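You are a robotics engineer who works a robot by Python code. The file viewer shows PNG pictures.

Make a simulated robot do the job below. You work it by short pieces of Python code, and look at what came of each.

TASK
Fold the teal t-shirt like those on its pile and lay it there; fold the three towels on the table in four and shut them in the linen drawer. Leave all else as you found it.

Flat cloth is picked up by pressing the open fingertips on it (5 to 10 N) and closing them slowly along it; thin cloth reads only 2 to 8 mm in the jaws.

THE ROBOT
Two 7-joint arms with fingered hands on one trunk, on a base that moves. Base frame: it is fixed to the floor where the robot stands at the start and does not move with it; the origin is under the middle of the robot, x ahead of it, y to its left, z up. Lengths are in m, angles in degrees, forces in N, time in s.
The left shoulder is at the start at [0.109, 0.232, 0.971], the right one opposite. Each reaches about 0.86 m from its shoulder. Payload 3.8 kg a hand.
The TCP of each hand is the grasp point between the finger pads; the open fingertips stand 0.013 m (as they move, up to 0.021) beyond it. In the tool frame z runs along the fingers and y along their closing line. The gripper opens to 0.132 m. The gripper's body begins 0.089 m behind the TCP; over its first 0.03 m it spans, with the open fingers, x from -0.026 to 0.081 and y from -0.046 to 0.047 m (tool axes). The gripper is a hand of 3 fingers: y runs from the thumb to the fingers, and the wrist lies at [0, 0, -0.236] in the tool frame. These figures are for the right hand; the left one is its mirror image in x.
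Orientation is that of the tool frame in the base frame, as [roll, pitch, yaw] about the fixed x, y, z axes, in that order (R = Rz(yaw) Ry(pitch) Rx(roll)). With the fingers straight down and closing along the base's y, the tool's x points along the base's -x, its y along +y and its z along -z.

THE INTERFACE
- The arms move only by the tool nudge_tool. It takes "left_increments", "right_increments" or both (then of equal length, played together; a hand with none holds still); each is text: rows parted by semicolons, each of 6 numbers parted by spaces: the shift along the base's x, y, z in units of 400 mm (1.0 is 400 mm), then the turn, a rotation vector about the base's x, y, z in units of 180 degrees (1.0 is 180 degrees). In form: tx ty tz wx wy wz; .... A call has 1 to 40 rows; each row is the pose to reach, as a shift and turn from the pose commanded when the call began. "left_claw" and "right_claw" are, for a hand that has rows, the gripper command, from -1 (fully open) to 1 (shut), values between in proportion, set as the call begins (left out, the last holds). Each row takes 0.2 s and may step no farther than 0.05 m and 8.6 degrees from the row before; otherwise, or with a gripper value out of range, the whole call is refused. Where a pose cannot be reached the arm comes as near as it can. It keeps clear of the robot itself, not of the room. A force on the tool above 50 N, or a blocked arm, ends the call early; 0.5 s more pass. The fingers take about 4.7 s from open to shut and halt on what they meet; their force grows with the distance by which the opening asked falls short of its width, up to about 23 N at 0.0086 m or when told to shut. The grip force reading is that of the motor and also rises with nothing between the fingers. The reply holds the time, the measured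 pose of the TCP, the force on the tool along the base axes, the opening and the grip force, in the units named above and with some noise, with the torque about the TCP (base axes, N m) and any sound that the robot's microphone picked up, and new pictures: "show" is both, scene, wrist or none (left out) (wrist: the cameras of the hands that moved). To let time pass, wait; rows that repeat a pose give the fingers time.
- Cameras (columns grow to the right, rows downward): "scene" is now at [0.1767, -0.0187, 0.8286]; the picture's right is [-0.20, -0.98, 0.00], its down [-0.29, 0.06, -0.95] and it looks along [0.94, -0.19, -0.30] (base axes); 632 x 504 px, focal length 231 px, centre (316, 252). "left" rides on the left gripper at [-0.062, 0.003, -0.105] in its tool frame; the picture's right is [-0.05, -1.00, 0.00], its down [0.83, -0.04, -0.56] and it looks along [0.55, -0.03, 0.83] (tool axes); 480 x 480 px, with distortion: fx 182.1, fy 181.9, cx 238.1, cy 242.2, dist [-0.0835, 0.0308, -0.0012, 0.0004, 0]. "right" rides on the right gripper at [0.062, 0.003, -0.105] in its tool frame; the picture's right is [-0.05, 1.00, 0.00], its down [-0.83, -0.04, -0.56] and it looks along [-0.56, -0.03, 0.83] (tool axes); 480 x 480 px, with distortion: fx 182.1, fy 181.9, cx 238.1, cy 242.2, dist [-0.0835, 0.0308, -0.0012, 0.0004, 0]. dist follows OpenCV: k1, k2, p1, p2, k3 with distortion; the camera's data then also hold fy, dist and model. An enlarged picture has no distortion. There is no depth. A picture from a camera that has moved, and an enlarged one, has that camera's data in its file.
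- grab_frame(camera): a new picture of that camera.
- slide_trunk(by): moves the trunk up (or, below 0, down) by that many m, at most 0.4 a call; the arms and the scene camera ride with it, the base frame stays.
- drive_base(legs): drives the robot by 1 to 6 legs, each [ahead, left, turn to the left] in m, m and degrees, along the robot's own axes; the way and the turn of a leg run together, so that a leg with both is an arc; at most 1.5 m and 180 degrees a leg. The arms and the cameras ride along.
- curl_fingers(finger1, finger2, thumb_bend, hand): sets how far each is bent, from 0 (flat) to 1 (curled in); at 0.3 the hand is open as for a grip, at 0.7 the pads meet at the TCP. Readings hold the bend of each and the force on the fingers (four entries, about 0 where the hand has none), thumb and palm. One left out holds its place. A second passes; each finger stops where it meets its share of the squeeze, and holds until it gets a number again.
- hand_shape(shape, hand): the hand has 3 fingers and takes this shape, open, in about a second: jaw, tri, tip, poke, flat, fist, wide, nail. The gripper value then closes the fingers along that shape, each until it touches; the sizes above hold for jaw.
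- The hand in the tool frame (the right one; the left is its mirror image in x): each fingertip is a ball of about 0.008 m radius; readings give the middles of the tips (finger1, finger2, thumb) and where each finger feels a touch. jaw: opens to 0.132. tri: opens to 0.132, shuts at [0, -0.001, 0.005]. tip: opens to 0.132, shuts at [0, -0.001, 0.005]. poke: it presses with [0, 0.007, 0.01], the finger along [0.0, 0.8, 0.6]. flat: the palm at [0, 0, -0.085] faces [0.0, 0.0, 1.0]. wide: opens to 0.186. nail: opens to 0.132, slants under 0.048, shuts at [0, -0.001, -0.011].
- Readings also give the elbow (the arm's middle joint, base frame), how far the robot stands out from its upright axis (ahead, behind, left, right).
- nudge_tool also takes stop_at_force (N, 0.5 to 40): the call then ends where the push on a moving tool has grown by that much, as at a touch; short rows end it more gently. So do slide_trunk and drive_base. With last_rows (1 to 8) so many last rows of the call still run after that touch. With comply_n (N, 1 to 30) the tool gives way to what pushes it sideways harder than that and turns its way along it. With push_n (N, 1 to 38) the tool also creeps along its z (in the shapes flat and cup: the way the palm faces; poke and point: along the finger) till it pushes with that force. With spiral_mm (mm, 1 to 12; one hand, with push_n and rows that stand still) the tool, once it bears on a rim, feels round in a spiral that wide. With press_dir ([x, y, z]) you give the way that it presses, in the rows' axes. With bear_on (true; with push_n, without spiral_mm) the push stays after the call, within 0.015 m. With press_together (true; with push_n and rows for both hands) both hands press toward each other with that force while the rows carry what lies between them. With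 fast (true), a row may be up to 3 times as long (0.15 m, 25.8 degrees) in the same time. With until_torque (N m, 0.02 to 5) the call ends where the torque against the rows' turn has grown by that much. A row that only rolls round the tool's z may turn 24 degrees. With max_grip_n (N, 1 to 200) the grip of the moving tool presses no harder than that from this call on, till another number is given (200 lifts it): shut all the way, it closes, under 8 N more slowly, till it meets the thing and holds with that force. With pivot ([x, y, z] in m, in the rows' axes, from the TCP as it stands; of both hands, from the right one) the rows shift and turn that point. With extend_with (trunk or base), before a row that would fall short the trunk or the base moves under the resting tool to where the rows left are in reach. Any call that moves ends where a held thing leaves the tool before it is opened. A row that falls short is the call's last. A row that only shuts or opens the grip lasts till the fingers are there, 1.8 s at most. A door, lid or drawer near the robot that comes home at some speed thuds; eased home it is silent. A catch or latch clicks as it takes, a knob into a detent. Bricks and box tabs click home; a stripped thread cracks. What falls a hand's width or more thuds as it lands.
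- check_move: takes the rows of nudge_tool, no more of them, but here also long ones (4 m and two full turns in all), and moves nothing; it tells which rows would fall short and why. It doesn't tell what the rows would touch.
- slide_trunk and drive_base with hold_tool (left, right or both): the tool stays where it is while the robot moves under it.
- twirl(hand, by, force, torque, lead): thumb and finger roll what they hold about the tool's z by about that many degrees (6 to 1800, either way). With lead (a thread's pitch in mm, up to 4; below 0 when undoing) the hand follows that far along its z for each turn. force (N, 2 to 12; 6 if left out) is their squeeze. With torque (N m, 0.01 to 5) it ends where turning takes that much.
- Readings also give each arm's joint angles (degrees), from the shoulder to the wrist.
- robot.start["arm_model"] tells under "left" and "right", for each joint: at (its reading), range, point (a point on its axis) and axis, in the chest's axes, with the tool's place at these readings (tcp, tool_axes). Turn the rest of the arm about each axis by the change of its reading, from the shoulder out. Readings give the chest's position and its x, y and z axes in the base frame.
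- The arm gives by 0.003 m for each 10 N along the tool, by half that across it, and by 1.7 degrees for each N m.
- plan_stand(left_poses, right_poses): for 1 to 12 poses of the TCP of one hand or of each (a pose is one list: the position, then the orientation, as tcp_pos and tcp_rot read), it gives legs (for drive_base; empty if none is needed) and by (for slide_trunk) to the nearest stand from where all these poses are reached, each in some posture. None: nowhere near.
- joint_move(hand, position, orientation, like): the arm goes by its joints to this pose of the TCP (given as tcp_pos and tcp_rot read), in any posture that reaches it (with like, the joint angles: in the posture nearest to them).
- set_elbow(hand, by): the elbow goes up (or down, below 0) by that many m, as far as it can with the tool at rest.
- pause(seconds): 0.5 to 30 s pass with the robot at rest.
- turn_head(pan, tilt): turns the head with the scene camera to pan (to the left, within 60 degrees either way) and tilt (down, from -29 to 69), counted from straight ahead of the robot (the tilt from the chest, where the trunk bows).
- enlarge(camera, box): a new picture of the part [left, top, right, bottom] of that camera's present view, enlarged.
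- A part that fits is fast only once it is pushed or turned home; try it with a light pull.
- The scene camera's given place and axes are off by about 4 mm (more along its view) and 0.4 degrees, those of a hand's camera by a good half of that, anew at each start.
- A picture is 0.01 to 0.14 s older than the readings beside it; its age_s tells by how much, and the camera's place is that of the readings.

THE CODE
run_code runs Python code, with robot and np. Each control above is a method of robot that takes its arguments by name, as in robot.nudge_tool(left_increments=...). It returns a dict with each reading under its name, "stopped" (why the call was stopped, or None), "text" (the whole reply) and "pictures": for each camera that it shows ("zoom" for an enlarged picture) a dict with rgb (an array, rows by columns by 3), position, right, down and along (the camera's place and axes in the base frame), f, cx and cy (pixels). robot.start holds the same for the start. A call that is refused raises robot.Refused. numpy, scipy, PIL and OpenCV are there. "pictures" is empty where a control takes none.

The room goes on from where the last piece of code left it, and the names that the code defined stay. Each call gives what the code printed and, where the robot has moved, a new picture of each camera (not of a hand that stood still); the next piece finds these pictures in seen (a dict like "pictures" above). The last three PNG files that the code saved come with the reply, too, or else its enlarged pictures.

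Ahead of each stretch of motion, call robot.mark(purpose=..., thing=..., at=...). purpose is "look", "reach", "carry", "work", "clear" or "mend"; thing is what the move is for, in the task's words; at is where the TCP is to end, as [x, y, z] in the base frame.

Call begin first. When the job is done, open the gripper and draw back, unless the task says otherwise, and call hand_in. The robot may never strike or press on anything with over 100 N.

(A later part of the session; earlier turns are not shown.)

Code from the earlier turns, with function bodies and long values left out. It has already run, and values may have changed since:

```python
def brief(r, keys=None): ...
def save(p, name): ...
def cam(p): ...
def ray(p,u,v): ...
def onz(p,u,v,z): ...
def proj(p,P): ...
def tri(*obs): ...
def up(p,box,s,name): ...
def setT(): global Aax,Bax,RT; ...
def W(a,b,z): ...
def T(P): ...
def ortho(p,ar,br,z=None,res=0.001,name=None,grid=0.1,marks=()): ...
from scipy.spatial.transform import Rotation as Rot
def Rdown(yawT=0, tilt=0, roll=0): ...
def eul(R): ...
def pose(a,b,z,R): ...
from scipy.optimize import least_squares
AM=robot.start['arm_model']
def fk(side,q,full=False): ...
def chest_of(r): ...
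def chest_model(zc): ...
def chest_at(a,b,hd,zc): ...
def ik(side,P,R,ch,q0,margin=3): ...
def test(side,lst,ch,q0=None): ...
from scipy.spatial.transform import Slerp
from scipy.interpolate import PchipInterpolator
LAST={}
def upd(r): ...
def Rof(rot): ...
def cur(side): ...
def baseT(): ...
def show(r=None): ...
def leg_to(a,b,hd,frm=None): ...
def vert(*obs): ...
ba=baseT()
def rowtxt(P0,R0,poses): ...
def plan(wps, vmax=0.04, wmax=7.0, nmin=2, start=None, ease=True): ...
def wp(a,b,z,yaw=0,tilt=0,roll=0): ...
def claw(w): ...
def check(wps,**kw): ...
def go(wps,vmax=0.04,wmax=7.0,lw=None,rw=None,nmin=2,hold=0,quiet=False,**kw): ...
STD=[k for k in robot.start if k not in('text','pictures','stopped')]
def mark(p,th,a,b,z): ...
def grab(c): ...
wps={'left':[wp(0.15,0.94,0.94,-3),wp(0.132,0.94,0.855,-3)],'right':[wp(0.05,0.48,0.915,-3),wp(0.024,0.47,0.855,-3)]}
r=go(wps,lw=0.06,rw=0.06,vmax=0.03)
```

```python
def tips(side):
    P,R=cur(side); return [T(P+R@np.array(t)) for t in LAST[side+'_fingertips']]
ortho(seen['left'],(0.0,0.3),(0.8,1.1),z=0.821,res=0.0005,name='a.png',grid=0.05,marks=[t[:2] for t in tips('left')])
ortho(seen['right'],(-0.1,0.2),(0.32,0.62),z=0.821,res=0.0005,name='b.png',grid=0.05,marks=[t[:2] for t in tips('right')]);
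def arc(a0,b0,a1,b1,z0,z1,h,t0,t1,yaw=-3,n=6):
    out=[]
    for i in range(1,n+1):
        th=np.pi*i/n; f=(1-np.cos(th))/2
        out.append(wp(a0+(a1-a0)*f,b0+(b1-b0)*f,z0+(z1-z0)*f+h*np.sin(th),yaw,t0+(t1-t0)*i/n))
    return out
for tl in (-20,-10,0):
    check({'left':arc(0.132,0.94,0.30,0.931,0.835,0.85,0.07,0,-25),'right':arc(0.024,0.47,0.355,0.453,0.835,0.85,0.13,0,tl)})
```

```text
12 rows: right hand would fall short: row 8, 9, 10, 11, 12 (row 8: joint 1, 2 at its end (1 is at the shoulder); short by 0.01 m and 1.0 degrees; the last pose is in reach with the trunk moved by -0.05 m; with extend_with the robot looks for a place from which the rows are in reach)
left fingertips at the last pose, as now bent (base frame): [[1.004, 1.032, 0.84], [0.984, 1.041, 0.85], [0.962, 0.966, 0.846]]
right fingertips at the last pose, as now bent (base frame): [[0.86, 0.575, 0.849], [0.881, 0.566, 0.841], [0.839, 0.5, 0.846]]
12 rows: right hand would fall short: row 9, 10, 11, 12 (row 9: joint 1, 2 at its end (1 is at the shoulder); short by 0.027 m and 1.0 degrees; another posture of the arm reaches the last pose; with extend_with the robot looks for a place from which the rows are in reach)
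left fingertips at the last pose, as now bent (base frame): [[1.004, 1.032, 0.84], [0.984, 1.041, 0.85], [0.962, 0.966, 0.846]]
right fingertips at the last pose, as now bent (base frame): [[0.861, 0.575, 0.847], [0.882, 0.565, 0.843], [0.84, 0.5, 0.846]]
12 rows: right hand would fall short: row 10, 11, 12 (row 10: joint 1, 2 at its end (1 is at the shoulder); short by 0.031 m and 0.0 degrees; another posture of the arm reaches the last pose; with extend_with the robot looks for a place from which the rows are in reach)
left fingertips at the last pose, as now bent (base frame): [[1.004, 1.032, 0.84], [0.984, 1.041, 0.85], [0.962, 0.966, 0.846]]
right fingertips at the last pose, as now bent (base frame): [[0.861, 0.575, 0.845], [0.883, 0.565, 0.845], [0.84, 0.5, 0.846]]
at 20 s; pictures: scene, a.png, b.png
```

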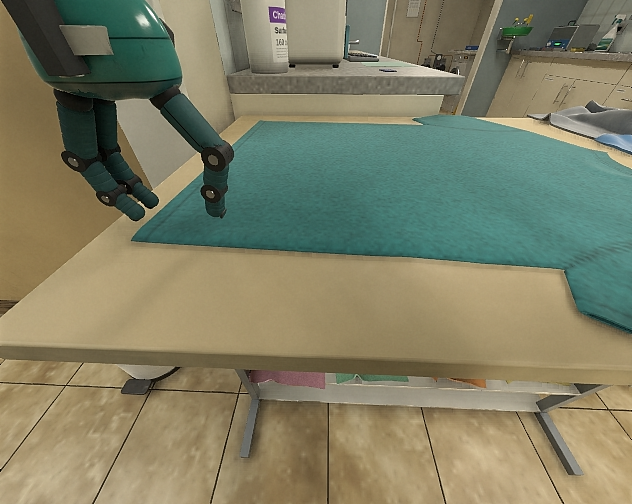

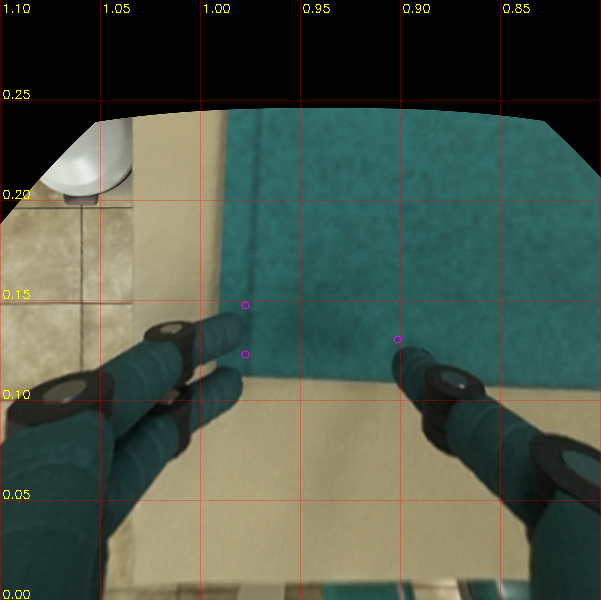

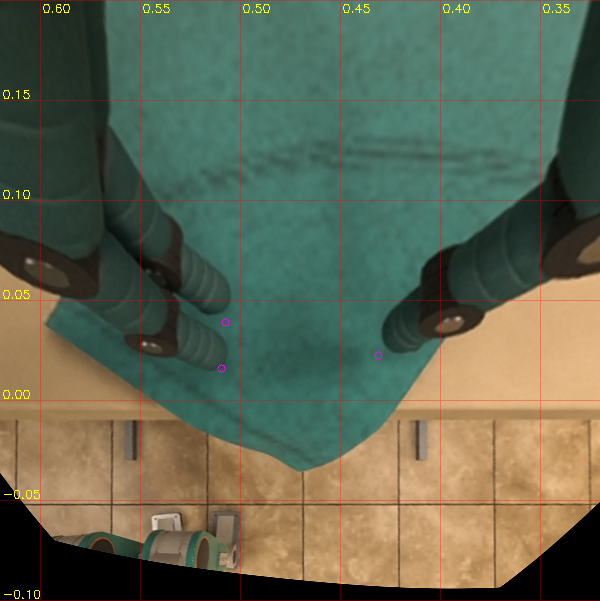

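```python
def chest_now(): return np.array(LAST['chest position']),np.array(LAST['chest axes']).T
def swivel(side,dzs,P=None,R=None):
    c,Rc=chest_now(); 
    if P is None: P,R=cur(side)
    q=np.array(LAST[side+'_joint angles'],float); Pl,Rl=fk(side,q)
    z0=(c+Rc@fk(side,q,True)[2][3])[2]; rg=np.array(AM[side]['range'])
    for dz in dzs:
        def f(x):
            p,r,pts=fk(side,x,True); return np.concatenate([(p-Pl)*100,Rot.from_matrix(r@Rl.T).as_rotvec()*20,[((c+Rc@pts[3])[2]-z0-dz)*30],(x-q)*0.0005])
        s=least_squares(f,np.clip(q,rg[:,0]+.01,rg[:,1]-.01),bounds=(rg[:,0],rg[:,1]+1)); q=s.x
        print(dz,np.round(q).astype(int).tolist(),'elbow',T(c+Rc@fk(side,q,True)[2][3]).round(2),round(s.cost,4))
swivel('right',[-0.02,-0.04,-0.06,-0.08,-0.1,-0.13,-0.16,-0.2])
print(T(LAST['left_elbow']))
```

```text
-0.02 [0, 108, 5, 145, 87, -67, -25] elbow [-0.13  0.24  1.21] 0.0237
-0.04 [6, 104, 1, 145, 86, -71, -26] elbow [-0.13  0.23  1.19] 0.0331
-0.06 [7, 100, 1, 145, 86, -75, -26] elbow [-0.14  0.23  1.17] 0.0349
-0.08 [8, 96, 2, 145, 85, -79, -26] elbow [-0.14  0.23  1.15] 0.0369
-0.1 [9, 92, 2, 145, 84, -83, -27] elbow [-0.14  0.22  1.13] 0.0398
-0.13 [10, 87, 4, 145, 83, -89, -27] elbow [-0.15  0.23  1.1 ] 0.0453
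-0.16 [11, 81, 5, 145, 82, -95, -28] elbow [-0.15  0.23  1.07] 0.052
-0.2 [13, 74, 7, 145, 80, -103, -29] elbow [-0.15  0.24  1.03] 0.063
[0.05522523 1.22694084 1.122     ]
at 20 s; pictures: none, as the robot has not moved
```

```python
r=upd(robot.set_elbow(hand='right',by=-0.12)); show(r); print(r['text'][-300:])
for tl in (-20,-10):
    check({'left':arc(0.132,0.94,0.30,0.931,0.835,0.85,0.07,0,-25),'right':arc(0.024,0.47,0.355,0.453,0.835,0.85,0.13,0,tl)})
```

```text
t 21.4 stopped: None {}
  left T [0.1325 0.9394 0.8536] z [-0. -0. -1.] y [ 0.05  1.   -0.  ] F [0.  0.2 0.2] w 0.0598 g 0.0 ff [0.1, 0.1, 0.0, 0.0, 0.0, 0.0] q [92, 62, -73, 124, -95, 84, -12]
  right T [0.0248 0.47   0.8531] z [-0. -0. -1.] y [ 0.05  1.   -0.  ] F [0.4 0.1 0.2] w 0.0602 g 0.0 ff [0.0, 0.0, 0.1, 0.0, 0.0, 0.1] q [-12, 111, 16, 145, 87, -64, -24]
  base [-0.255  0.782  2.2  ] chest [0.4315, 1.0592, 1.1278] trunk [-0.426, 0.056]
rm can: row 1
trunk travel left (down, up): [-0.426, 0.056]
robot x, y, heading: [0.4084, 1.0639, -19.2]
stands out: [0.48, 0.28, 0.49, 0.62]
chest position: [0.4315, 1.0592, 1.1278]
chest axes: [[0.8869, -0.3091, -0.3434], [0.3291, 0.9443, 0.0], [0.3243, -0.113, 0.9392]]
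head pan, tilt: [0.1, 41.9]
12 rows: right hand would fall short: row 8, 9, 10, 11, 12 (row 8: joint 1, 2 at its end (1 is at the shoulder); short by 0.008 m and 0.0 degrees; another posture of the arm reaches the last pose; with extend_with the robot looks for a place from which the rows are in reach)
left fingertips at the last pose, as now bent (base frame): [[1.004, 1.032, 0.84], [0.984, 1.041, 0.851], [0.962, 0.966, 0.846]]
right fingertips at the last pose, as now bent (base frame): [[0.86, 0.575, 0.849], [0.881, 0.566, 0.841], [0.839, 0.5, 0.846]]
12 rows: right hand would fall short: row 9, 10, 11, 12 (row 9: joint 1, 2 at its end (1 is at the shoulder); short by 0.024 m and 1.0 degrees; another posture of the arm reaches the last pose; with extend_with the robot looks for a place from which the rows are in reach)
left fingertips at the last pose, as now bent (base frame): [[1.004, 1.032, 0.84], [0.984, 1.041, 0.851], [0.962, 0.966, 0.846]]
right fingertips at the last pose, as now bent (base frame): [[0.861, 0.575, 0.847], [0.882, 0.565, 0.843], [0.84, 0.5, 0.846]]
at 21 s; pictures: scene
```

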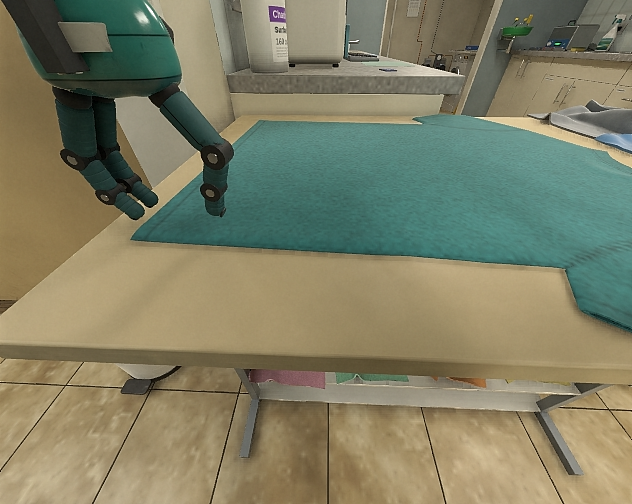

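```python
print([l for l in r['text'].split('\n') if not any(l.startswith(k+':') for k in STD)])
for name,wps in dict(
 a={'right':[wp(0.06,0.468,0.93,-3,0),wp(0.12,0.465,0.97,-3,0),wp(0.25,0.46,0.96,-3,0),wp(0.355,0.453,0.85,-3,0)]},
 b={'right':[wp(0.06,0.468,0.93,-3,15),wp(0.12,0.465,0.97,-3,20),wp(0.25,0.46,0.96,-3,10),wp(0.355,0.453,0.85,-3,-10)]},
 c={'right':[wp(0.06,0.468,0.93,-3,-15),wp(0.12,0.465,0.97,-3,-20),wp(0.25,0.46,0.96,-3,-20),wp(0.355,0.453,0.85,-3,-10)]},
 ).items():
    print(name); check(wps)
```

```text
['right hand out of reach, approached as far as the arm can: row 1']
a
12 rows: right hand would fall short: row 10, 11, 12 (row 10: joint 1, 2 at its end (1 is at the shoulder); short by 0.009 m and 0.0 degrees; another posture of the arm reaches the last pose; with extend_with the robot looks for a place from which the rows are in reach)
right fingertips at the last pose, as now bent (base frame): [[0.861, 0.575, 0.845], [0.883, 0.565, 0.845], [0.84, 0.5, 0.846]]
b
12 rows: right hand would fall short: row 1, 2, 3, 10, 11, 12 (row 1: joint 4 at its end (1 is at the shoulder); short by 0.019 m and 3.0 degrees; another posture of the arm reaches the last pose; with extend_with the robot looks for a place from which the rows are in reach)
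right fingertips at the last pose, as now bent (base frame): [[0.861, 0.575, 0.847], [0.882, 0.565, 0.843], [0.84, 0.5, 0.846]]
c
12 rows: right hand would fall short: row 8, 9, 10, 11, 12 (row 8: joint 1, 2 at its end (1 is at the shoulder); short by 0.018 m and 0.0 degrees; another posture of the arm reaches the last pose; with extend_with the robot looks for a place from which the rows are in reach)
right fingertips at the last pose, as now bent (base frame): [[0.861, 0.575, 0.847], [0.882, 0.565, 0.843], [0.84, 0.5, 0.846]]
at 21 s; pictures: scene
```

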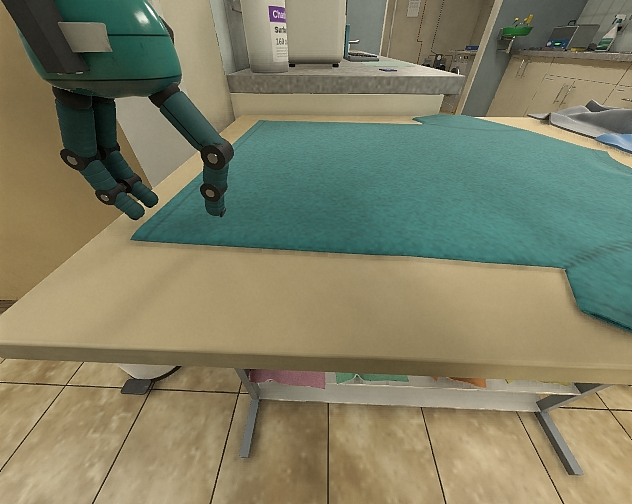

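```python
mark('reach','teal t-shirt',0.025,0.47,0.83)
r=go({'left':[wp(0.132,0.94,0.838,-3)],'right':[wp(0.026,0.47,0.838,-3)]},vmax=0.008,hold=5,push_n=7)
print(r['left_fingertips'],r['right_fingertips'])
```

```text
EXTRA ['right hand out of reach, approached as far as the arm can: row 1 (row 1: joint 4 at its end (1 is at the shoulder); short by 0.008 m and 0.0 degrees)', "left joints allow a turn about the tool's z of: [160.0, -180.0]", "right joints allow a turn about the tool's z of: [190.0, -140.0]"]
t 22.1 stopped: None {}
  left T [0.1322 0.9407 0.8433] z [-0.  0. -1.] y [ 0.05  1.   -0.  ] F [ 0.3 -0.1  0. ] w 0.0598 g 0.1 ff [0.0, 0.1, 0.0, 0.0, 0.0, 0.0] q [91, 62, -74, 124, -97, 84, -12]
  right T [0.0247 0.4699 0.8531] z [ 0. -0. -1.] y [ 0.05  1.   -0.  ] F [0.4 0.1 0.1] w 0.0602 g 0.1 ff [0.0, 0.0, 0.1, 0.0, 0.0, 0.0] q [-12, 111, 16, 145, 87, -64, -24]
  base [-0.255  0.782  2.2  ] chest [0.4315, 1.0592, 1.1278] trunk [-0.425, 0.057]
[[-0.0127, 0.0385, 0.0059], [0.0118, 0.0375, 0.0052], [0.0003, -0.0383, 0.0039]] [[0.0112, 0.0386, 0.0051], [-0.0118, 0.0379, 0.005], [0.0002, -0.0393, 0.0046]]
at 22 s; pictures: scene, left
```

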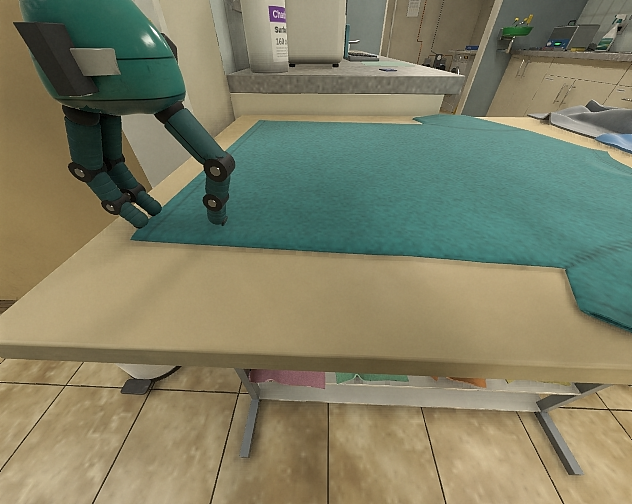

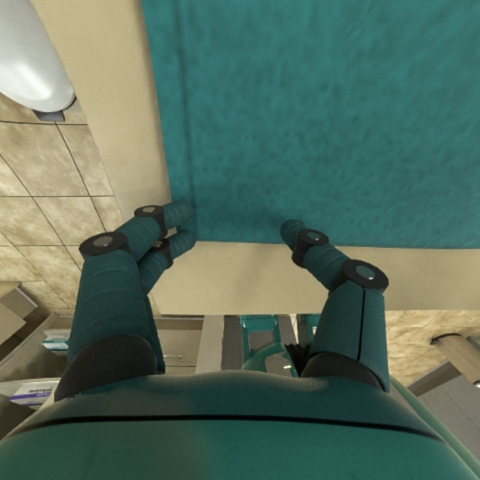

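```python
mark('mend','teal t-shirt',0.028,0.47,0.843)
r=go({'right':[wp(0.028,0.47,0.843,-3,-6)]},wmax=4)
r=upd(robot.set_elbow(hand='right',by=-0.14)); show(r);print([l for l in r['text'].split('\n') if not any(l.startswith(k+':') for k in STD)])
check({'left':arc(0.132,0.94,0.30,0.931,0.835,0.85,0.07,0,-25),'right':arc(0.028,0.47,0.355,0.453,0.835,0.85,0.13,-6,-15)})
```

```text
EXTRA ["right joints allow a turn about the tool's z of: [210.0, -140.0]"]
t 22.9 stopped: None {}
  left T [0.132  0.9403 0.8433] z [-0.  0. -1.] y [ 0.05  1.   -0.  ] F [0.  0.2 0.1] w 0.0598 g 0.0 ff [0.1, 0.0, 0.0, 0.1, 0.1, 0.1] q [91, 62, -74, 124, -97, 84, -12]
  right T [0.0281 0.4698 0.8432] z [-0.1   0.01 -0.99] y [ 0.05  1.   -0.  ] F [ 0.1 -0.2  0. ] w 0.0602 g 0.1 ff [0.0, 0.0, 0.0, 0.0, 0.0, 0.0] q [-19, 124, 17, 138, 97, -54, -30]
  base [-0.255  0.782  2.2  ] chest [0.4313, 1.059, 1.1278] trunk [-0.425, 0.057]
t 24.4 stopped: None {}
  left T [0.1322 0.9405 0.8433] z [-0. -0. -1.] y [ 0.05  1.   -0.  ] F [0.3 0.1 0.3] w 0.0598 g 0.1 ff [0.1, 0.0, 0.1, 0.1, 0.1, 0.1] q [91, 62, -74, 124, -97, 84, -12]
  right T [0.0282 0.4699 0.8434] z [-0.1  0.  -1. ] y [ 0.05  1.   -0.  ] F [ 0.3 -0.1  0.2] w 0.0602 g 0.1 ff [0.1, 0.0, 0.1, 0.0, 0.0, 0.1] q [-54, 116, 54, 137, 92, -64, -29]
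  base [-0.255  0.782  2.2  ] chest [0.4317, 1.059, 1.1273] trunk [-0.425, 0.057]
['right hand out of reach, approached as far as the arm can: row 1']
12 rows: right hand would fall short: row 9, 10, 11, 12 (row 9: joint 1, 2 at its end (1 is at the shoulder); short by 0.046 m and 1.0 degrees; another posture of the arm reaches the last pose; with extend_with the robot looks for a place from which the rows are in reach)
left fingertips at the last pose, as now bent (base frame): [[1.004, 1.031, 0.84], [0.984, 1.04, 0.851], [0.962, 0.965, 0.846]]
right fingertips at the last pose, as now bent (base frame): [[0.861, 0.575, 0.848], [0.882, 0.566, 0.842], [0.839, 0.5, 0.846]]
at 24 s; pictures: scene, right
```

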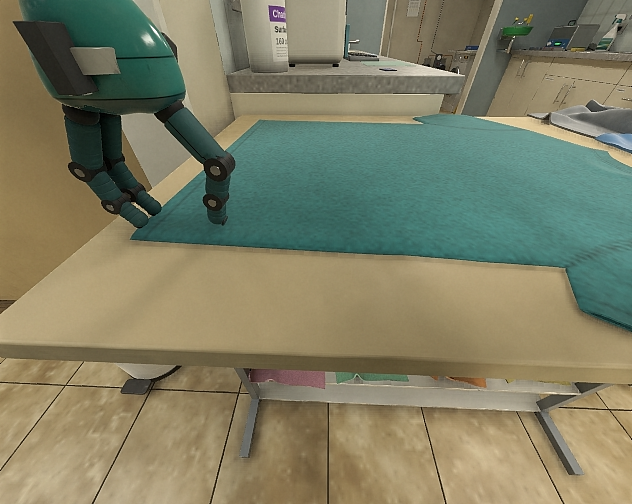

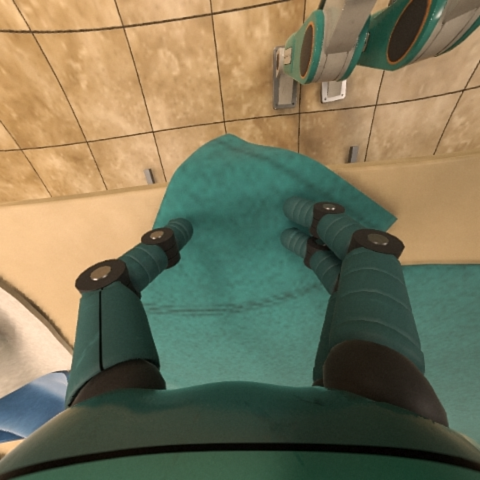

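```python
ch=chest_now(); q0=np.array(LAST['right_joint angles'])
for tgt in [wp(0.028,0.47,0.90,-3,-6)]:
  for seed in ([45,80,-40,137,85,-90,-30],[30,70,-20,137,85,-100,-30]):
    q1,e,er=ik('right',*tgt,ch,seed); print(np.round(q1),e,er)
    qs,_,_=ik('right',*wp(0.028,0.47,0.90,-3,-6),ch,q0)
    for f in np.linspace(0,1,7):
        p,R_=fk('right',qs+(q1-qs)*f); print('  ',T(ch[0]+ch[1]@p).round(3))
```

```text
[ 13. 105.   6. 141. 102. -80. -30.] 2.8654332888932596e-05 0.00945917790323756
   [0.028 0.47  0.9  ]
   [0.027 0.466 0.901]
   [0.027 0.464 0.901]
   [0.027 0.463 0.901]
   [0.027 0.464 0.9  ]
   [0.027 0.466 0.9  ]
   [0.028 0.47  0.9  ]
[ 13. 105.   6. 141. 102. -80. -30.] 2.637862233469885e-05 0.008562274575815387
   [0.028 0.47  0.9  ]
   [0.027 0.466 0.901]
   [0.027 0.464 0.901]
   [0.027 0.463 0.901]
   [0.027 0.464 0.9  ]
   [0.027 0.466 0.9  ]
   [0.028 0.47  0.9  ]
at 24 s; pictures: none, as the robot has not moved
```

```python
mark('reach','teal t-shirt',0.028,0.47,0.83)
r=go({'left':[wp(0.132,0.94,0.839,-3)],'right':[wp(0.028,0.47,0.839,-3,-6)]},vmax=0.008,hold=7,push_n=7)
print(r['left_fingertips'],r['right_fingertips'])
```

```text
EXTRA ['left_mean force: [-0.64, 0.14, 6.73]', 'right_mean force: [0.13, -0.23, 6.73]', "left joints allow a turn about the tool's z of: [160.0, -190.0]", "right joints allow a turn about the tool's z of: [200.0, -140.0]"]
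t 26.7 stopped: None {}
  left T [0.1322 0.9393 0.8341] z [ 0.    0.01 -1.  ] y [0.06 1.   0.01] F [-0.3 -0.6  6. ] w 0.0598 g 0.1 ff [0.1, 0.0, 0.0, 0.0, 0.1, 0.0] q [90, 61, -74, 124, -98, 84, -12]
  right T [0.0276 0.4708 0.834 ] z [-0.1   0.01 -0.99] y [0.05 1.   0.01] F [ 0.1 -0.5  7.1] w 0.06 g 0.0 ff [0.0, 0.0, 0.1, 0.0, 0.0, 0.0] q [-55, 117, 53, 136, 91, -62, -29]
  base [-0.255  0.782  2.2  ] chest [0.4311, 1.0593, 1.1273] trunk [-0.425, 0.057]
[[-0.0127, 0.0385, 0.0059], [0.0118, 0.0375, 0.0052], [0.0003, -0.0383, 0.0039]] [[0.0112, 0.0386, 0.0051], [-0.0118, 0.0379, 0.005], [0.0002, -0.0393, 0.0046]]
at 27 s; pictures: scene, right, left
```

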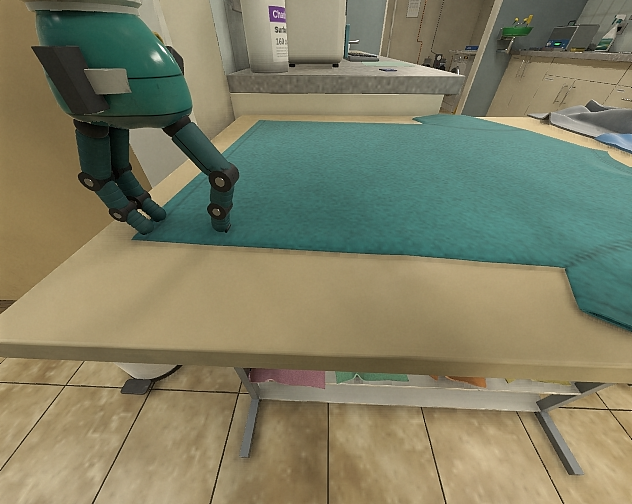

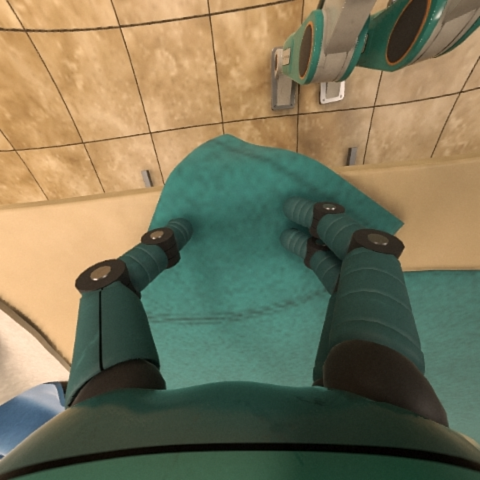

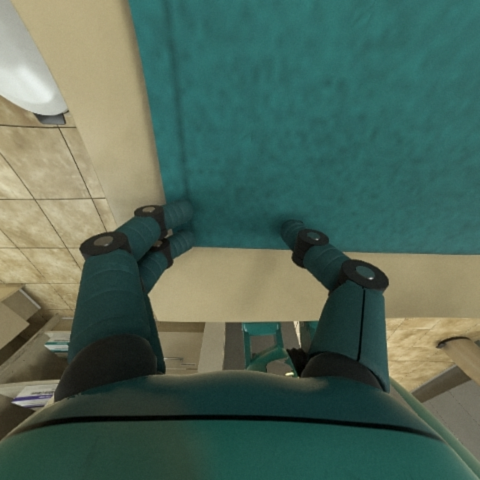

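```python
def still(sides,n,lw=None,rw=None,**kw):
    args={s+'_increments':'; '.join(['0 0 0 0 0 0']*n) for s in sides}
    if lw is not None: args['left_claw']=claw(lw)
    if rw is not None: args['right_claw']=claw(rw)
    r=upd(robot.nudge_tool(**args,**kw))
    extra=[l for l in r['text'].split('\n') if not any(l.startswith(k+':') for k in STD) and 'joints allow' not in l]
    if extra: print('EXTRA',extra)
    show(r); return r
mark('work','teal t-shirt',0.028,0.47,0.834)
r=still(['left','right'],12,lw=0,rw=0,push_n=7)
print(r['left_fingertips'],r['right_fingertips'])
```

```text
EXTRA ['left_mean force: [-1.25, -1.02, 6.67]', 'right_mean force: [1.27, 1.2, 6.97]']
t 32.5 stopped: None {}
  left T [0.1326 0.9389 0.8336] z [ 0.01 -0.   -1.  ] y [ 0.06  1.   -0.  ] F [-0.6 -1.3  6.9] w 0.0 g 22.7 ff [0.0, 0.1, 0.0, 0.0, 0.0, 0.0] q [90, 61, -74, 124, -99, 83, -13]
  right T [0.0275 0.4716 0.8336] z [-0.11  0.01 -0.99] y [0.05 1.   0.01] F [0.5 1.6 6.7] w 0.0014 g 23.1 ff [0.0, 0.0, 0.1, 0.0, 0.0, 0.1] q [-54, 117, 53, 136, 91, -62, -29]
  base [-0.255  0.782  2.2  ] chest [0.4312, 1.0594, 1.1274] trunk [-0.425, 0.057]
[[-0.0115, 0.003, 0.0053], [0.0125, 0.0015, 0.0039], [-0.0004, -0.0141, 0.0038]] [[0.0119, 0.0075, 0.0062], [-0.0123, 0.0157, 0.0037], [-0.0006, -0.0053, 0.0038]]
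at 33 s; pictures: scene, right, left
```

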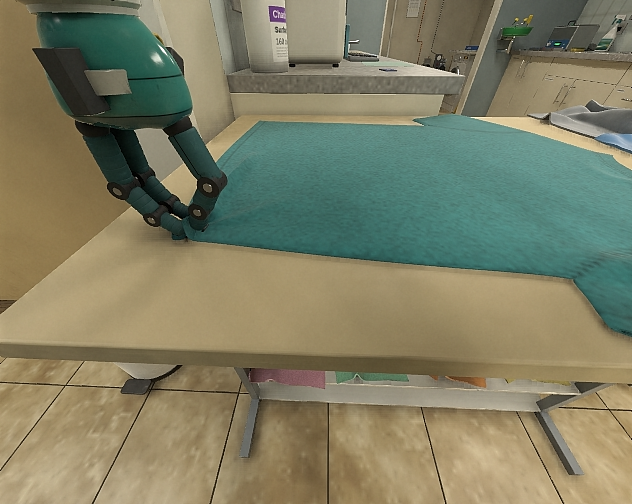

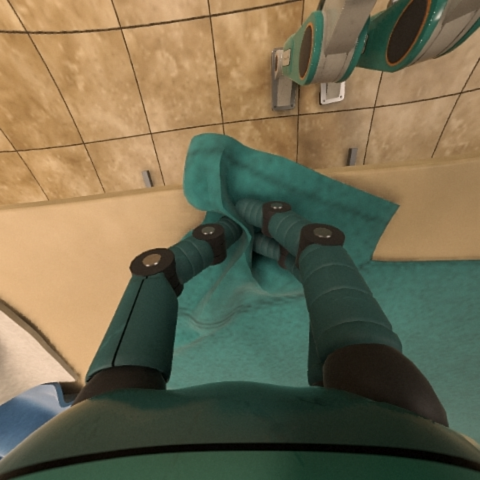

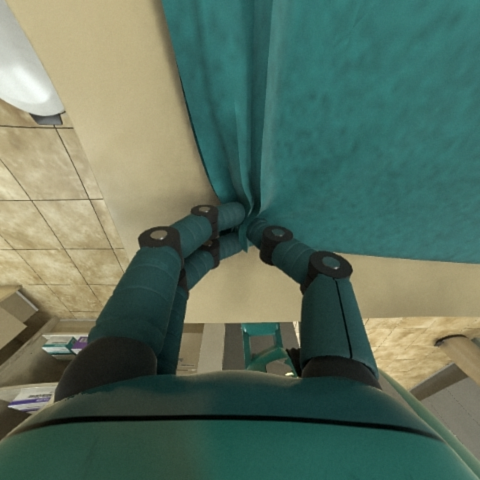

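```python
mark('work','teal t-shirt',0.10,0.467,0.94)
r=go({'left':[wp(0.14,0.939,0.86,-3,-2),wp(0.175,0.937,0.895,-3,-6)],'right':[wp(0.04,0.471,0.875,-3,-6),wp(0.105,0.467,0.94,-3,-6)]},vmax=0.022)
ch=chest_now(); q0=np.array(LAST['right_joint angles'])
for tgt in [wp(0.17,0.464,0.96,-3,-8)]:
  for seed in ([55,75,-40,115,90,-100,-30],):
    q1,e,er=ik('right',*tgt,ch,seed); print(np.round(q1),e,er)
    for f in np.linspace(0,1,7):
        p,R_=fk('right',q0+(q1-q0)*f); print('  ',T(ch[0]+ch[1]@p).round(3))
```

```text
EXTRA ["left joints allow a turn about the tool's z of: [150.0, -190.0]", "right joints allow a turn about the tool's z of: [210.0, -130.0]"]
t 34.5 stopped: None {}
  left T [0.1742 0.9373 0.8921] z [-0.11  0.01 -0.99] y [0.05 1.   0.  ] F [-0.2 -1.1  0.1] w 0.0 g 23.2 ff [0.0, 0.1, 0.1, 0.1, 0.0, 0.0] q [97, 58, -70, 110, -85, 91, -23]
  right T [0.1042 0.4658 0.9378] z [-0.11  0.01 -0.99] y [0.05 1.   0.  ] F [ 0.2  1.1 -0.1] w 0.0012 g 22.6 ff [0.1, 0.0, 0.1, 0.0, 0.0, 0.0] q [-42, 119, 61, 121, 111, -79, -41]
  base [-0.255  0.782  2.2  ] chest [0.4316, 1.059, 1.1273] trunk [-0.425, 0.057]
[  67.   82.  -30.  111.  100. -109.  -38.] 4.2431880030544386e-07 0.00013571381286956333
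   [0.104 0.466 0.938]
   [0.111 0.419 0.957]
   [0.114 0.391 0.963]
   [0.119 0.385 0.959]
   [0.131 0.399 0.951]
   [0.15  0.428 0.95 ]
   [0.17  0.464 0.96 ]
at 35 s; pictures: scene, right, left
```

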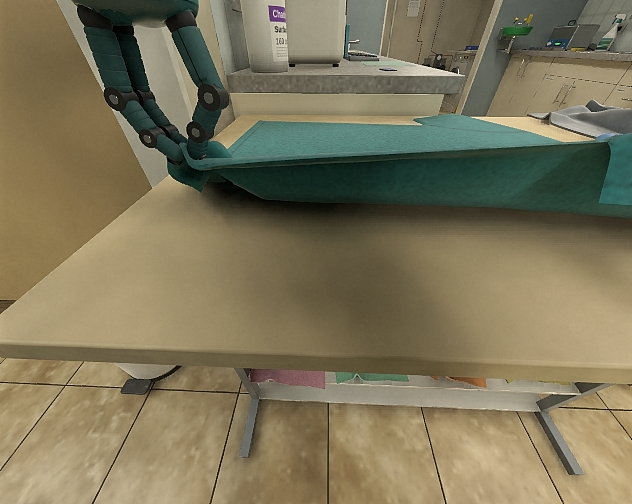

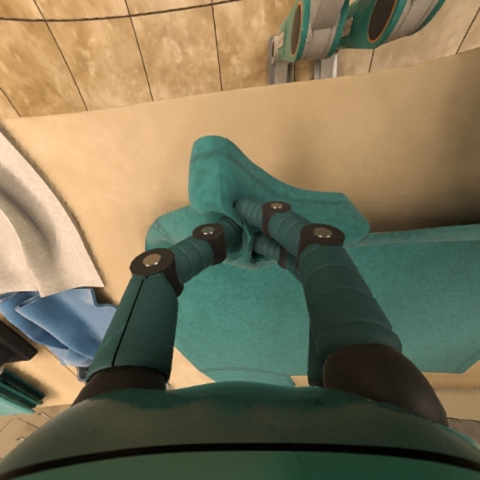

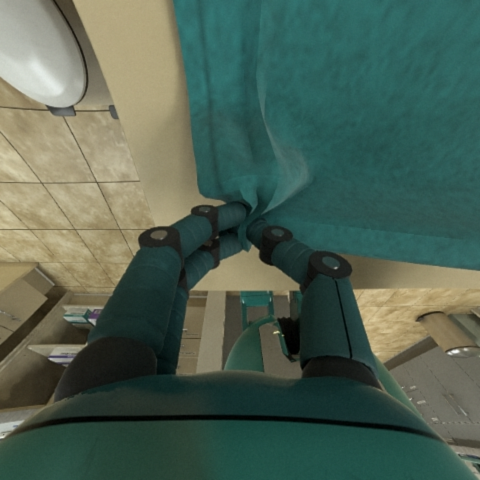

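```python
for d in (0.09,0.10):
  for tl in (-30,-20):
    print(d,tl); check({'left':[wp(0.29-d,0.933,0.875,-3,-20),wp(0.30-d,0.931,0.85,-3,-35)],'right':[wp(0.30-d,0.46,0.915,-3,(tl-6)/2),wp(0.355-d,0.457,0.85,-3,tl)]})
```

```text
0.09 -30
6 rows: right hand would fall short: row 4, 5, 6 (row 4: joint 1, 2 at its end (1 is at the shoulder); short by 0.009 m and 1.0 degrees; another posture of the arm reaches the last pose; with extend_with the robot looks for a place from which the rows are in reach)
left fingertips at the last pose, as now bent (base frame): [[0.904, 1.032, 0.838], [0.886, 1.039, 0.853], [0.889, 1.022, 0.846]]
right fingertips at the last pose, as now bent (base frame): [[0.765, 0.584, 0.85], [0.789, 0.582, 0.841], [0.771, 0.569, 0.846]]
0.09 -20
6 rows: right hand would fall short: row 5, 6 (row 5: joint 1, 2 at its end (1 is at the shoulder); short by 0.023 m and 2.0 degrees; another posture of the arm reaches the last pose; with extend_with the robot looks for a place from which the rows are in reach)
left fingertips at the last pose, as now bent (base frame): [[0.904, 1.032, 0.838], [0.886, 1.039, 0.853], [0.889, 1.022, 0.846]]
right fingertips at the last pose, as now bent (base frame): [[0.765, 0.584, 0.847], [0.791, 0.582, 0.843], [0.772, 0.568, 0.846]]
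0.1 -30
6 rows: right hand would fall short: row 4, 5, 6 (row 4: joint 1, 2 at its end (1 is at the shoulder); short by 0.005 m and 1.0 degrees; another posture of the arm reaches the last pose; with extend_with the robot looks for a place from which the rows are in reach)
left fingertips at the last pose, as now bent (base frame): [[0.895, 1.036, 0.838], [0.877, 1.043, 0.853], [0.879, 1.025, 0.846]]
right fingertips at the last pose, as now bent (base frame): [[0.756, 0.587, 0.85], [0.78, 0.586, 0.841], [0.762, 0.572, 0.846]]
0.1 -20
6 rows: right hand would fall short: row 5, 6 (row 5: joint 1, 2 at its end (1 is at the shoulder); short by 0.016 m and 1.0 degrees; another posture of the arm reaches the last pose; with extend_with the robot looks for a place from which the rows are in reach)
left fingertips at the last pose, as now bent (base frame): [[0.895, 1.036, 0.838], [0.877, 1.043, 0.853], [0.879, 1.025, 0.846]]
right fingertips at the last pose, as now bent (base frame): [[0.756, 0.587, 0.847], [0.781, 0.585, 0.843], [0.762, 0.572, 0.846]]
at 35 s; pictures: scene
```

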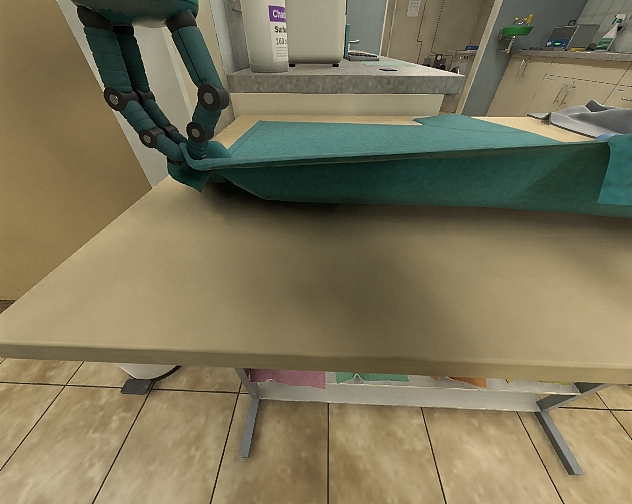

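```python
def manifold(side,P,R,j1s,q=None):
    c,Rc=chest_now(); q=np.array(LAST[side+'_joint angles'] if q is None else q,float); Pl=Rc.T@(P-c); Rl=Rc.T@R; out=[]
    for j1 in j1s:
        def f(x):
            p,r=fk(side,x); return np.concatenate([(p-Pl)*100,Rot.from_matrix(r@Rl.T).as_rotvec()*20,[(x[0]-j1)*0.3]])
        q=least_squares(f,q).x; out.append(q)
        print(np.round(q).astype(int).tolist(),T(c+Rc@fk(side,q,True)[2][3]).round(3))
    return out
qs=manifold('right',*cur('right'),[-42,-30,-20,-10,0,10,20,30,40,50,55])
def dev(side,qa,qb):
    c,Rc=chest_now(); return [T(c+Rc@fk(side,qa+(qb-qa)*f)[0]).round(3).tolist() for f in (0,0.25,0.5,0.75,1)]
print(dev('right',qs[0],qs[5])); print(dev('right',qs[0],qs[7])); print(dev('right',qs[0],qs[8]))
```

```text
[-42, 119, 61, 121, 111, -79, -41] [-0.087  0.27   1.243]
[-30, 120, 48, 122, 113, -76, -41] [-0.087  0.274  1.254]
[-20, 122, 37, 122, 115, -74, -43] [-0.087  0.28   1.267]
[-10, 126, 25, 123, 118, -69, -45] [-0.087  0.293  1.288]
[0, 139, 7, 123, 129, -57, -54] [-0.084  0.339  1.341]
[8, 139, 0, 127, 129, -54, -55] [-0.103  0.336  1.348]
[19, 117, 0, 129, 113, -72, -44] [-0.125  0.26   1.257]
[32, 90, 0, 129, 101, -98, -35] [-0.1    0.235  1.122]
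[41, 74, 0, 127, 95, -117, -31] [-0.059  0.258  1.047]
[50, 91, -19, 127, 102, -99, -33] [-0.071  0.244  1.137]
[55, 95, -26, 127, 104, -95, -34] [-0.074  0.245  1.159]
[[0.104, 0.466, 0.938], [0.098, 0.486, 0.929], [0.093, 0.491, 0.926], [0.094, 0.482, 0.93], [0.098, 0.462, 0.943]]
[[0.104, 0.466, 0.938], [0.097, 0.428, 0.952], [0.09, 0.415, 0.952], [0.089, 0.426, 0.943], [0.096, 0.457, 0.936]]
[[0.104, 0.466, 0.938], [0.092, 0.408, 0.959], [0.081, 0.391, 0.954], [0.084, 0.414, 0.939], [0.102, 0.464, 0.936]]
at 35 s; pictures: none, as the robot has not moved
```

```python
d=0.10
for tl,tr in ((-45,-12),(-55,-8)):
    check({'left':[wp(0.295-d,0.933,0.875,-3,tl/2),wp(0.31-d,0.931,0.855,-3,tl)],'right':[wp(0.30-d,0.46,0.915,-3,(tr-6)/2),wp(0.355-d,0.457,0.85,-3,tr)]})
mark('work','teal t-shirt',0.204,0.461,0.938)
r=upd(robot.drive_base(legs=[[0.10,-0.009,0]])); show(r)
```

```text
7 rows: right hand would fall short: row 7 (row 7: joint 1, 2 at its end (1 is at the shoulder); short by 0.01 m and 0.0 degrees; another posture of the arm reaches the last pose; with extend_with the robot looks for a place from which the rows are in reach)
left fingertips at the last pose, as now bent (base frame): [[0.902, 1.033, 0.842], [0.887, 1.039, 0.86], [0.888, 1.022, 0.852]]
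right fingertips at the last pose, as now bent (base frame): [[0.756, 0.587, 0.845], [0.782, 0.585, 0.844], [0.763, 0.572, 0.846]]
8 rows: left hand would fall short: row 8 (row 8: joint 6 at its end (1 is at the shoulder); short by 0.002 m and 3.0 degrees; the last pose is in reach with the trunk moved by -0.15 m; with extend_with the robot looks for a place from which the rows are in reach)
left fingertips at the last pose, as now bent (base frame): [[0.9, 1.034, 0.842], [0.888, 1.039, 0.862], [0.888, 1.022, 0.852]]
right fingertips at the last pose, as now bent (base frame): [[0.756, 0.587, 0.845], [0.782, 0.585, 0.845], [0.763, 0.572, 0.846]]
t 36.0 stopped: None {}
  left T [0.2835 0.9317 0.89  ] z [-0.11  0.01 -0.99] y [0.05 1.   0.  ] F [ 0.4 -0.7 -0.2] w 0.0 g 22.9 ff [0.0, 0.1, 0.0, 0.1, 0.0, 0.0] q [97, 58, -70, 110, -85, 91, -23]
  right T [0.213  0.4605 0.9364] z [-0.11  0.01 -0.99] y [ 0.05  1.   -0.  ] F [ 0.8  1.2 -0.2] w 0.0012 g 23.7 ff [0.0, 0.1, 0.1, 0.1, 0.0, 0.0] q [-42, 119, 61, 121, 111, -79, -41]
  base [-0.149  0.78   2.1  ] chest [0.532, 1.014, 1.1271] trunk [-0.424, 0.057]
at 36 s; pictures: scene, right, left
```

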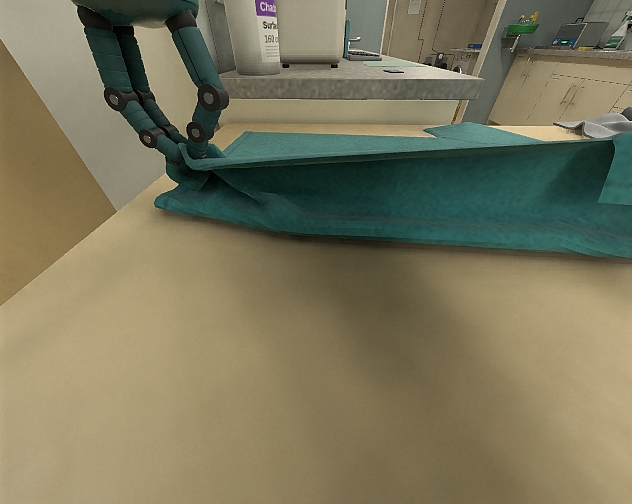

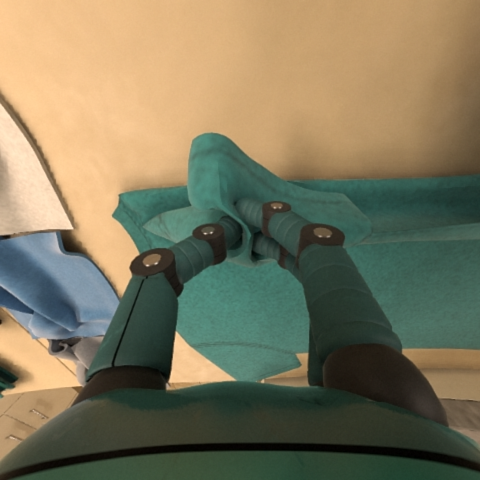

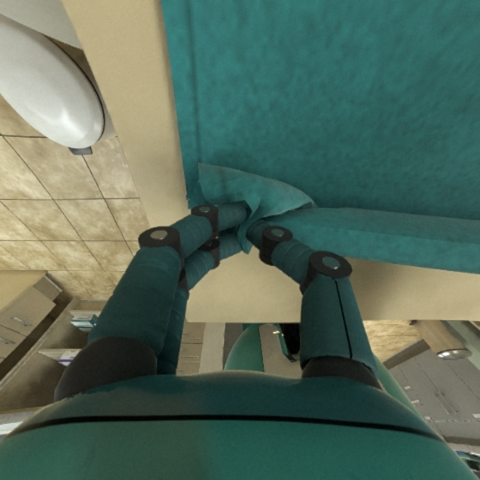

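```python
S=seen['scene']
for u,v in ((156,206),(220,224),(300,235),(450,246),(600,256)): print(T(onz(S,u,v,0.822)).round(3))
for u,v in ((245,132),(432,137)): print('far',T(onz(S,u,v,0.823)).round(3))
ortho(seen['right'],(0.05,0.7),(0.15,0.95),z=0.823,name='a.png');ortho(seen['left'],(0.1,0.45),(0.7,1.1),z=0.823,res=0.0005,grid=0.05,name='b.png');
```

```text
[0.277 0.991 0.822]
[0.242 0.9   0.822]
[0.226 0.81  0.822]
[0.214 0.662 0.822]
[0.205 0.528 0.822]
far [0.591 0.965 0.823]
far [0.569 0.563 0.823]
at 36 s; pictures: a.png, b.png
```

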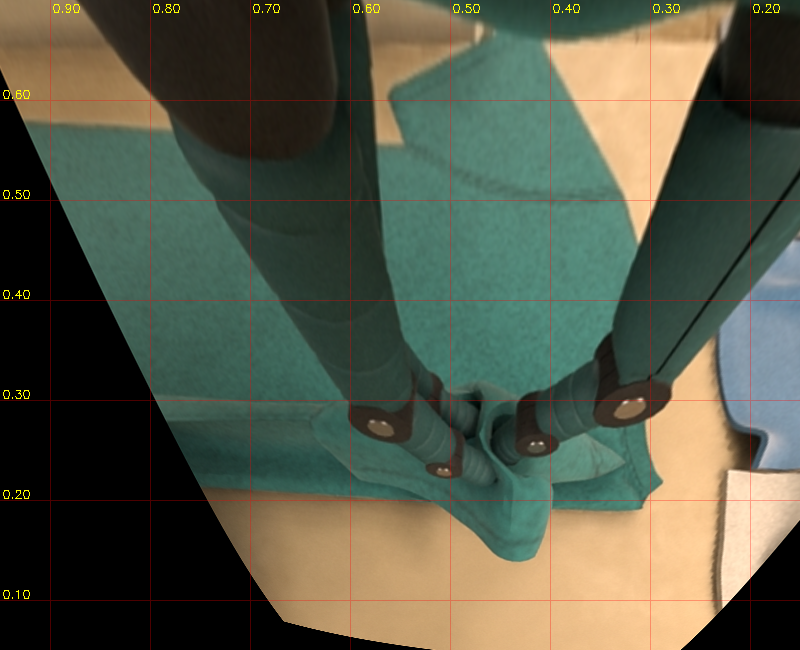

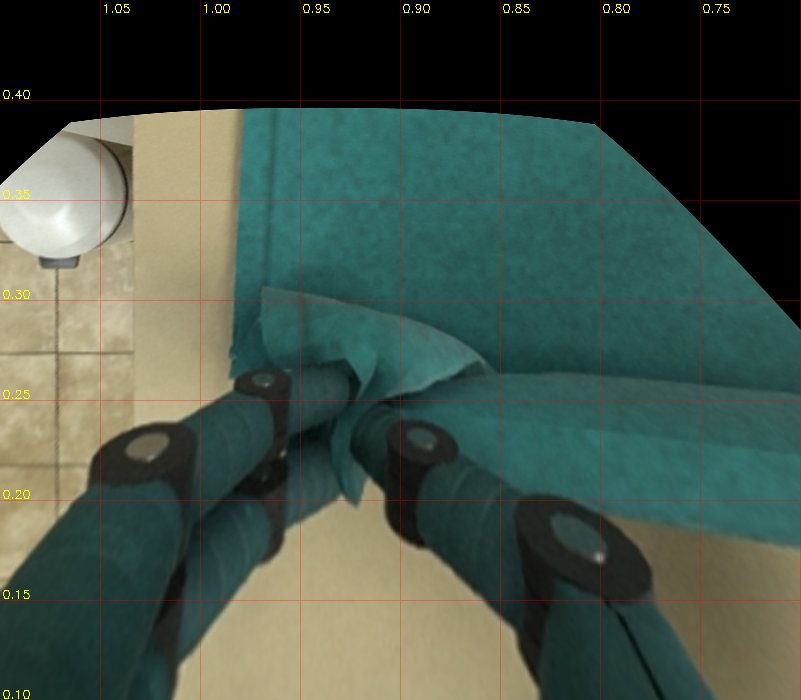

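```python
wps={'left':[wp(0.293,0.931,0.872,-3,-28),wp(0.302,0.930,0.850,-3,-48)],'right':[wp(0.295,0.459,0.91,-3,-9),wp(0.348,0.457,0.852,-3,-12)]}
c=check(wps,vmax=0.025)
if 'every row' in c['text']:
    mark('work','teal t-shirt',0.348,0.457,0.852)
    r=go(wps,vmax=0.025)
    S=grab('scene')
    for u,v in ((156,206),(220,224),(300,235),(450,246),(600,256)): pass
    ortho(S,(0.1,0.7),(0.2,1.1),z=0.823,name='a.png');
```

```text
8 rows: every row is in reach
left fingertips at the last pose, as now bent (base frame): [[0.983, 1.0, 0.84], [0.969, 1.006, 0.858], [0.97, 0.989, 0.849]]
right fingertips at the last pose, as now bent (base frame): [[0.839, 0.555, 0.849], [0.865, 0.553, 0.848], [0.846, 0.54, 0.85]]
EXTRA ["left joints allow a turn about the tool's z of: [120.0, -250.0]", "right joints allow a turn about the tool's z of: [230.0, -110.0]"]
t 39.4 stopped: None {}
  left T [0.2983 0.9298 0.8523] z [-0.74  0.04 -0.67] y [0.06 1.   0.  ] F [0.2 0.4 0.2] w 0.0 g 23.1 ff [0.0, 0.0, 0.0, 0.0, 0.1, 0.1] q [101, 33, -90, 51, -56, 112, -55]
  right T [0.3439 0.4575 0.8536] z [-0.2   0.01 -0.98] y [0.05 1.   0.  ] F [-0.2  1.2  0. ] w 0.001 g 23.4 ff [0.1, 0.0, 0.0, 0.1, 0.0, 0.1] q [-61, 147, 60, 80, 122, -72, -63]
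  base [-0.149  0.78   2.1  ] chest [0.5276, 1.0162, 1.1273] trunk [-0.424, 0.057]
at 39 s; pictures: scene, right, left, a.png
```

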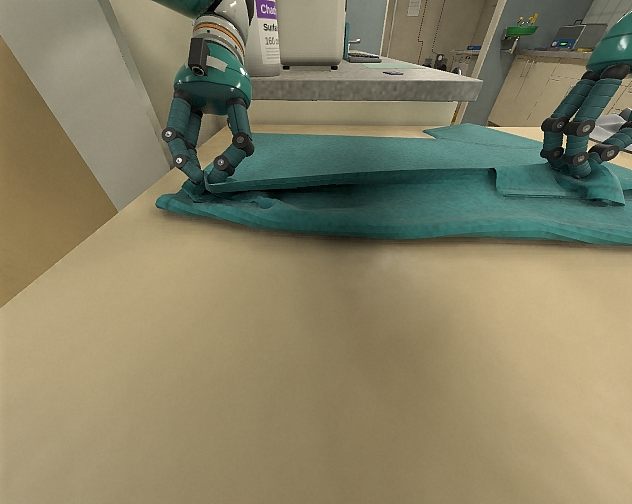

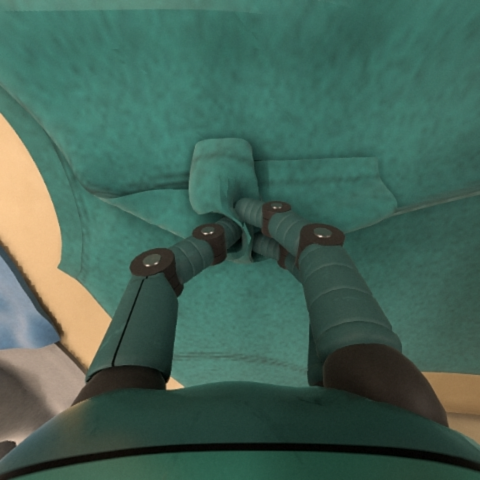

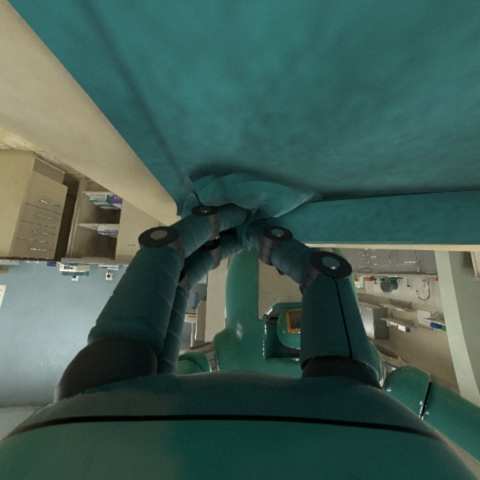

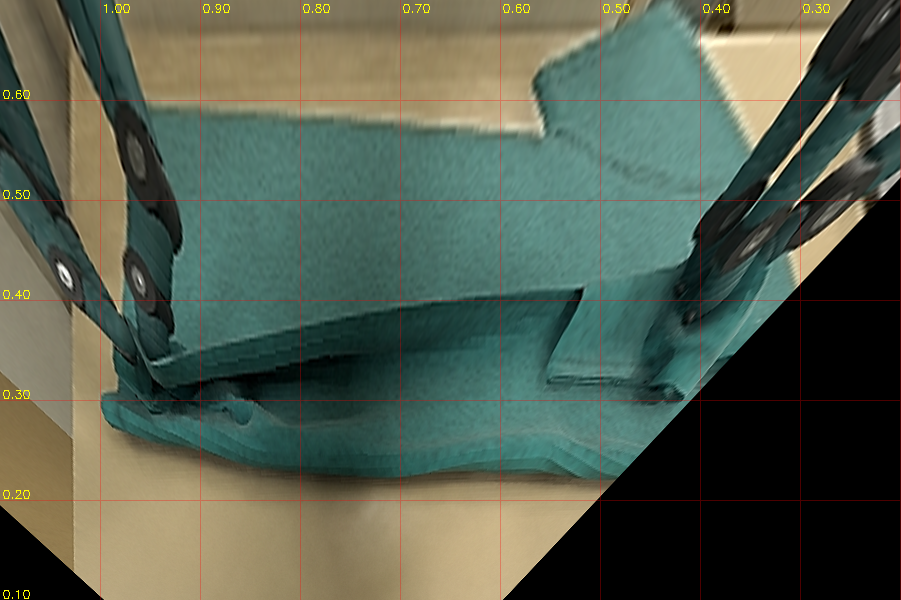

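```python
def zoom(c,box,name):
    p=robot.enlarge(camera=c,box=box)['pictures']['zoom']; save(p,name); return p
Za=zoom('scene',[140,130,320,260],'a.png'); Zb=zoom('left',[140,130,360,290],'b.png'); Zc=zoom('scene',[440,120,632,260],'c.png')
```

```text
at 39 s; pictures: a.png, b.png, c.png
```

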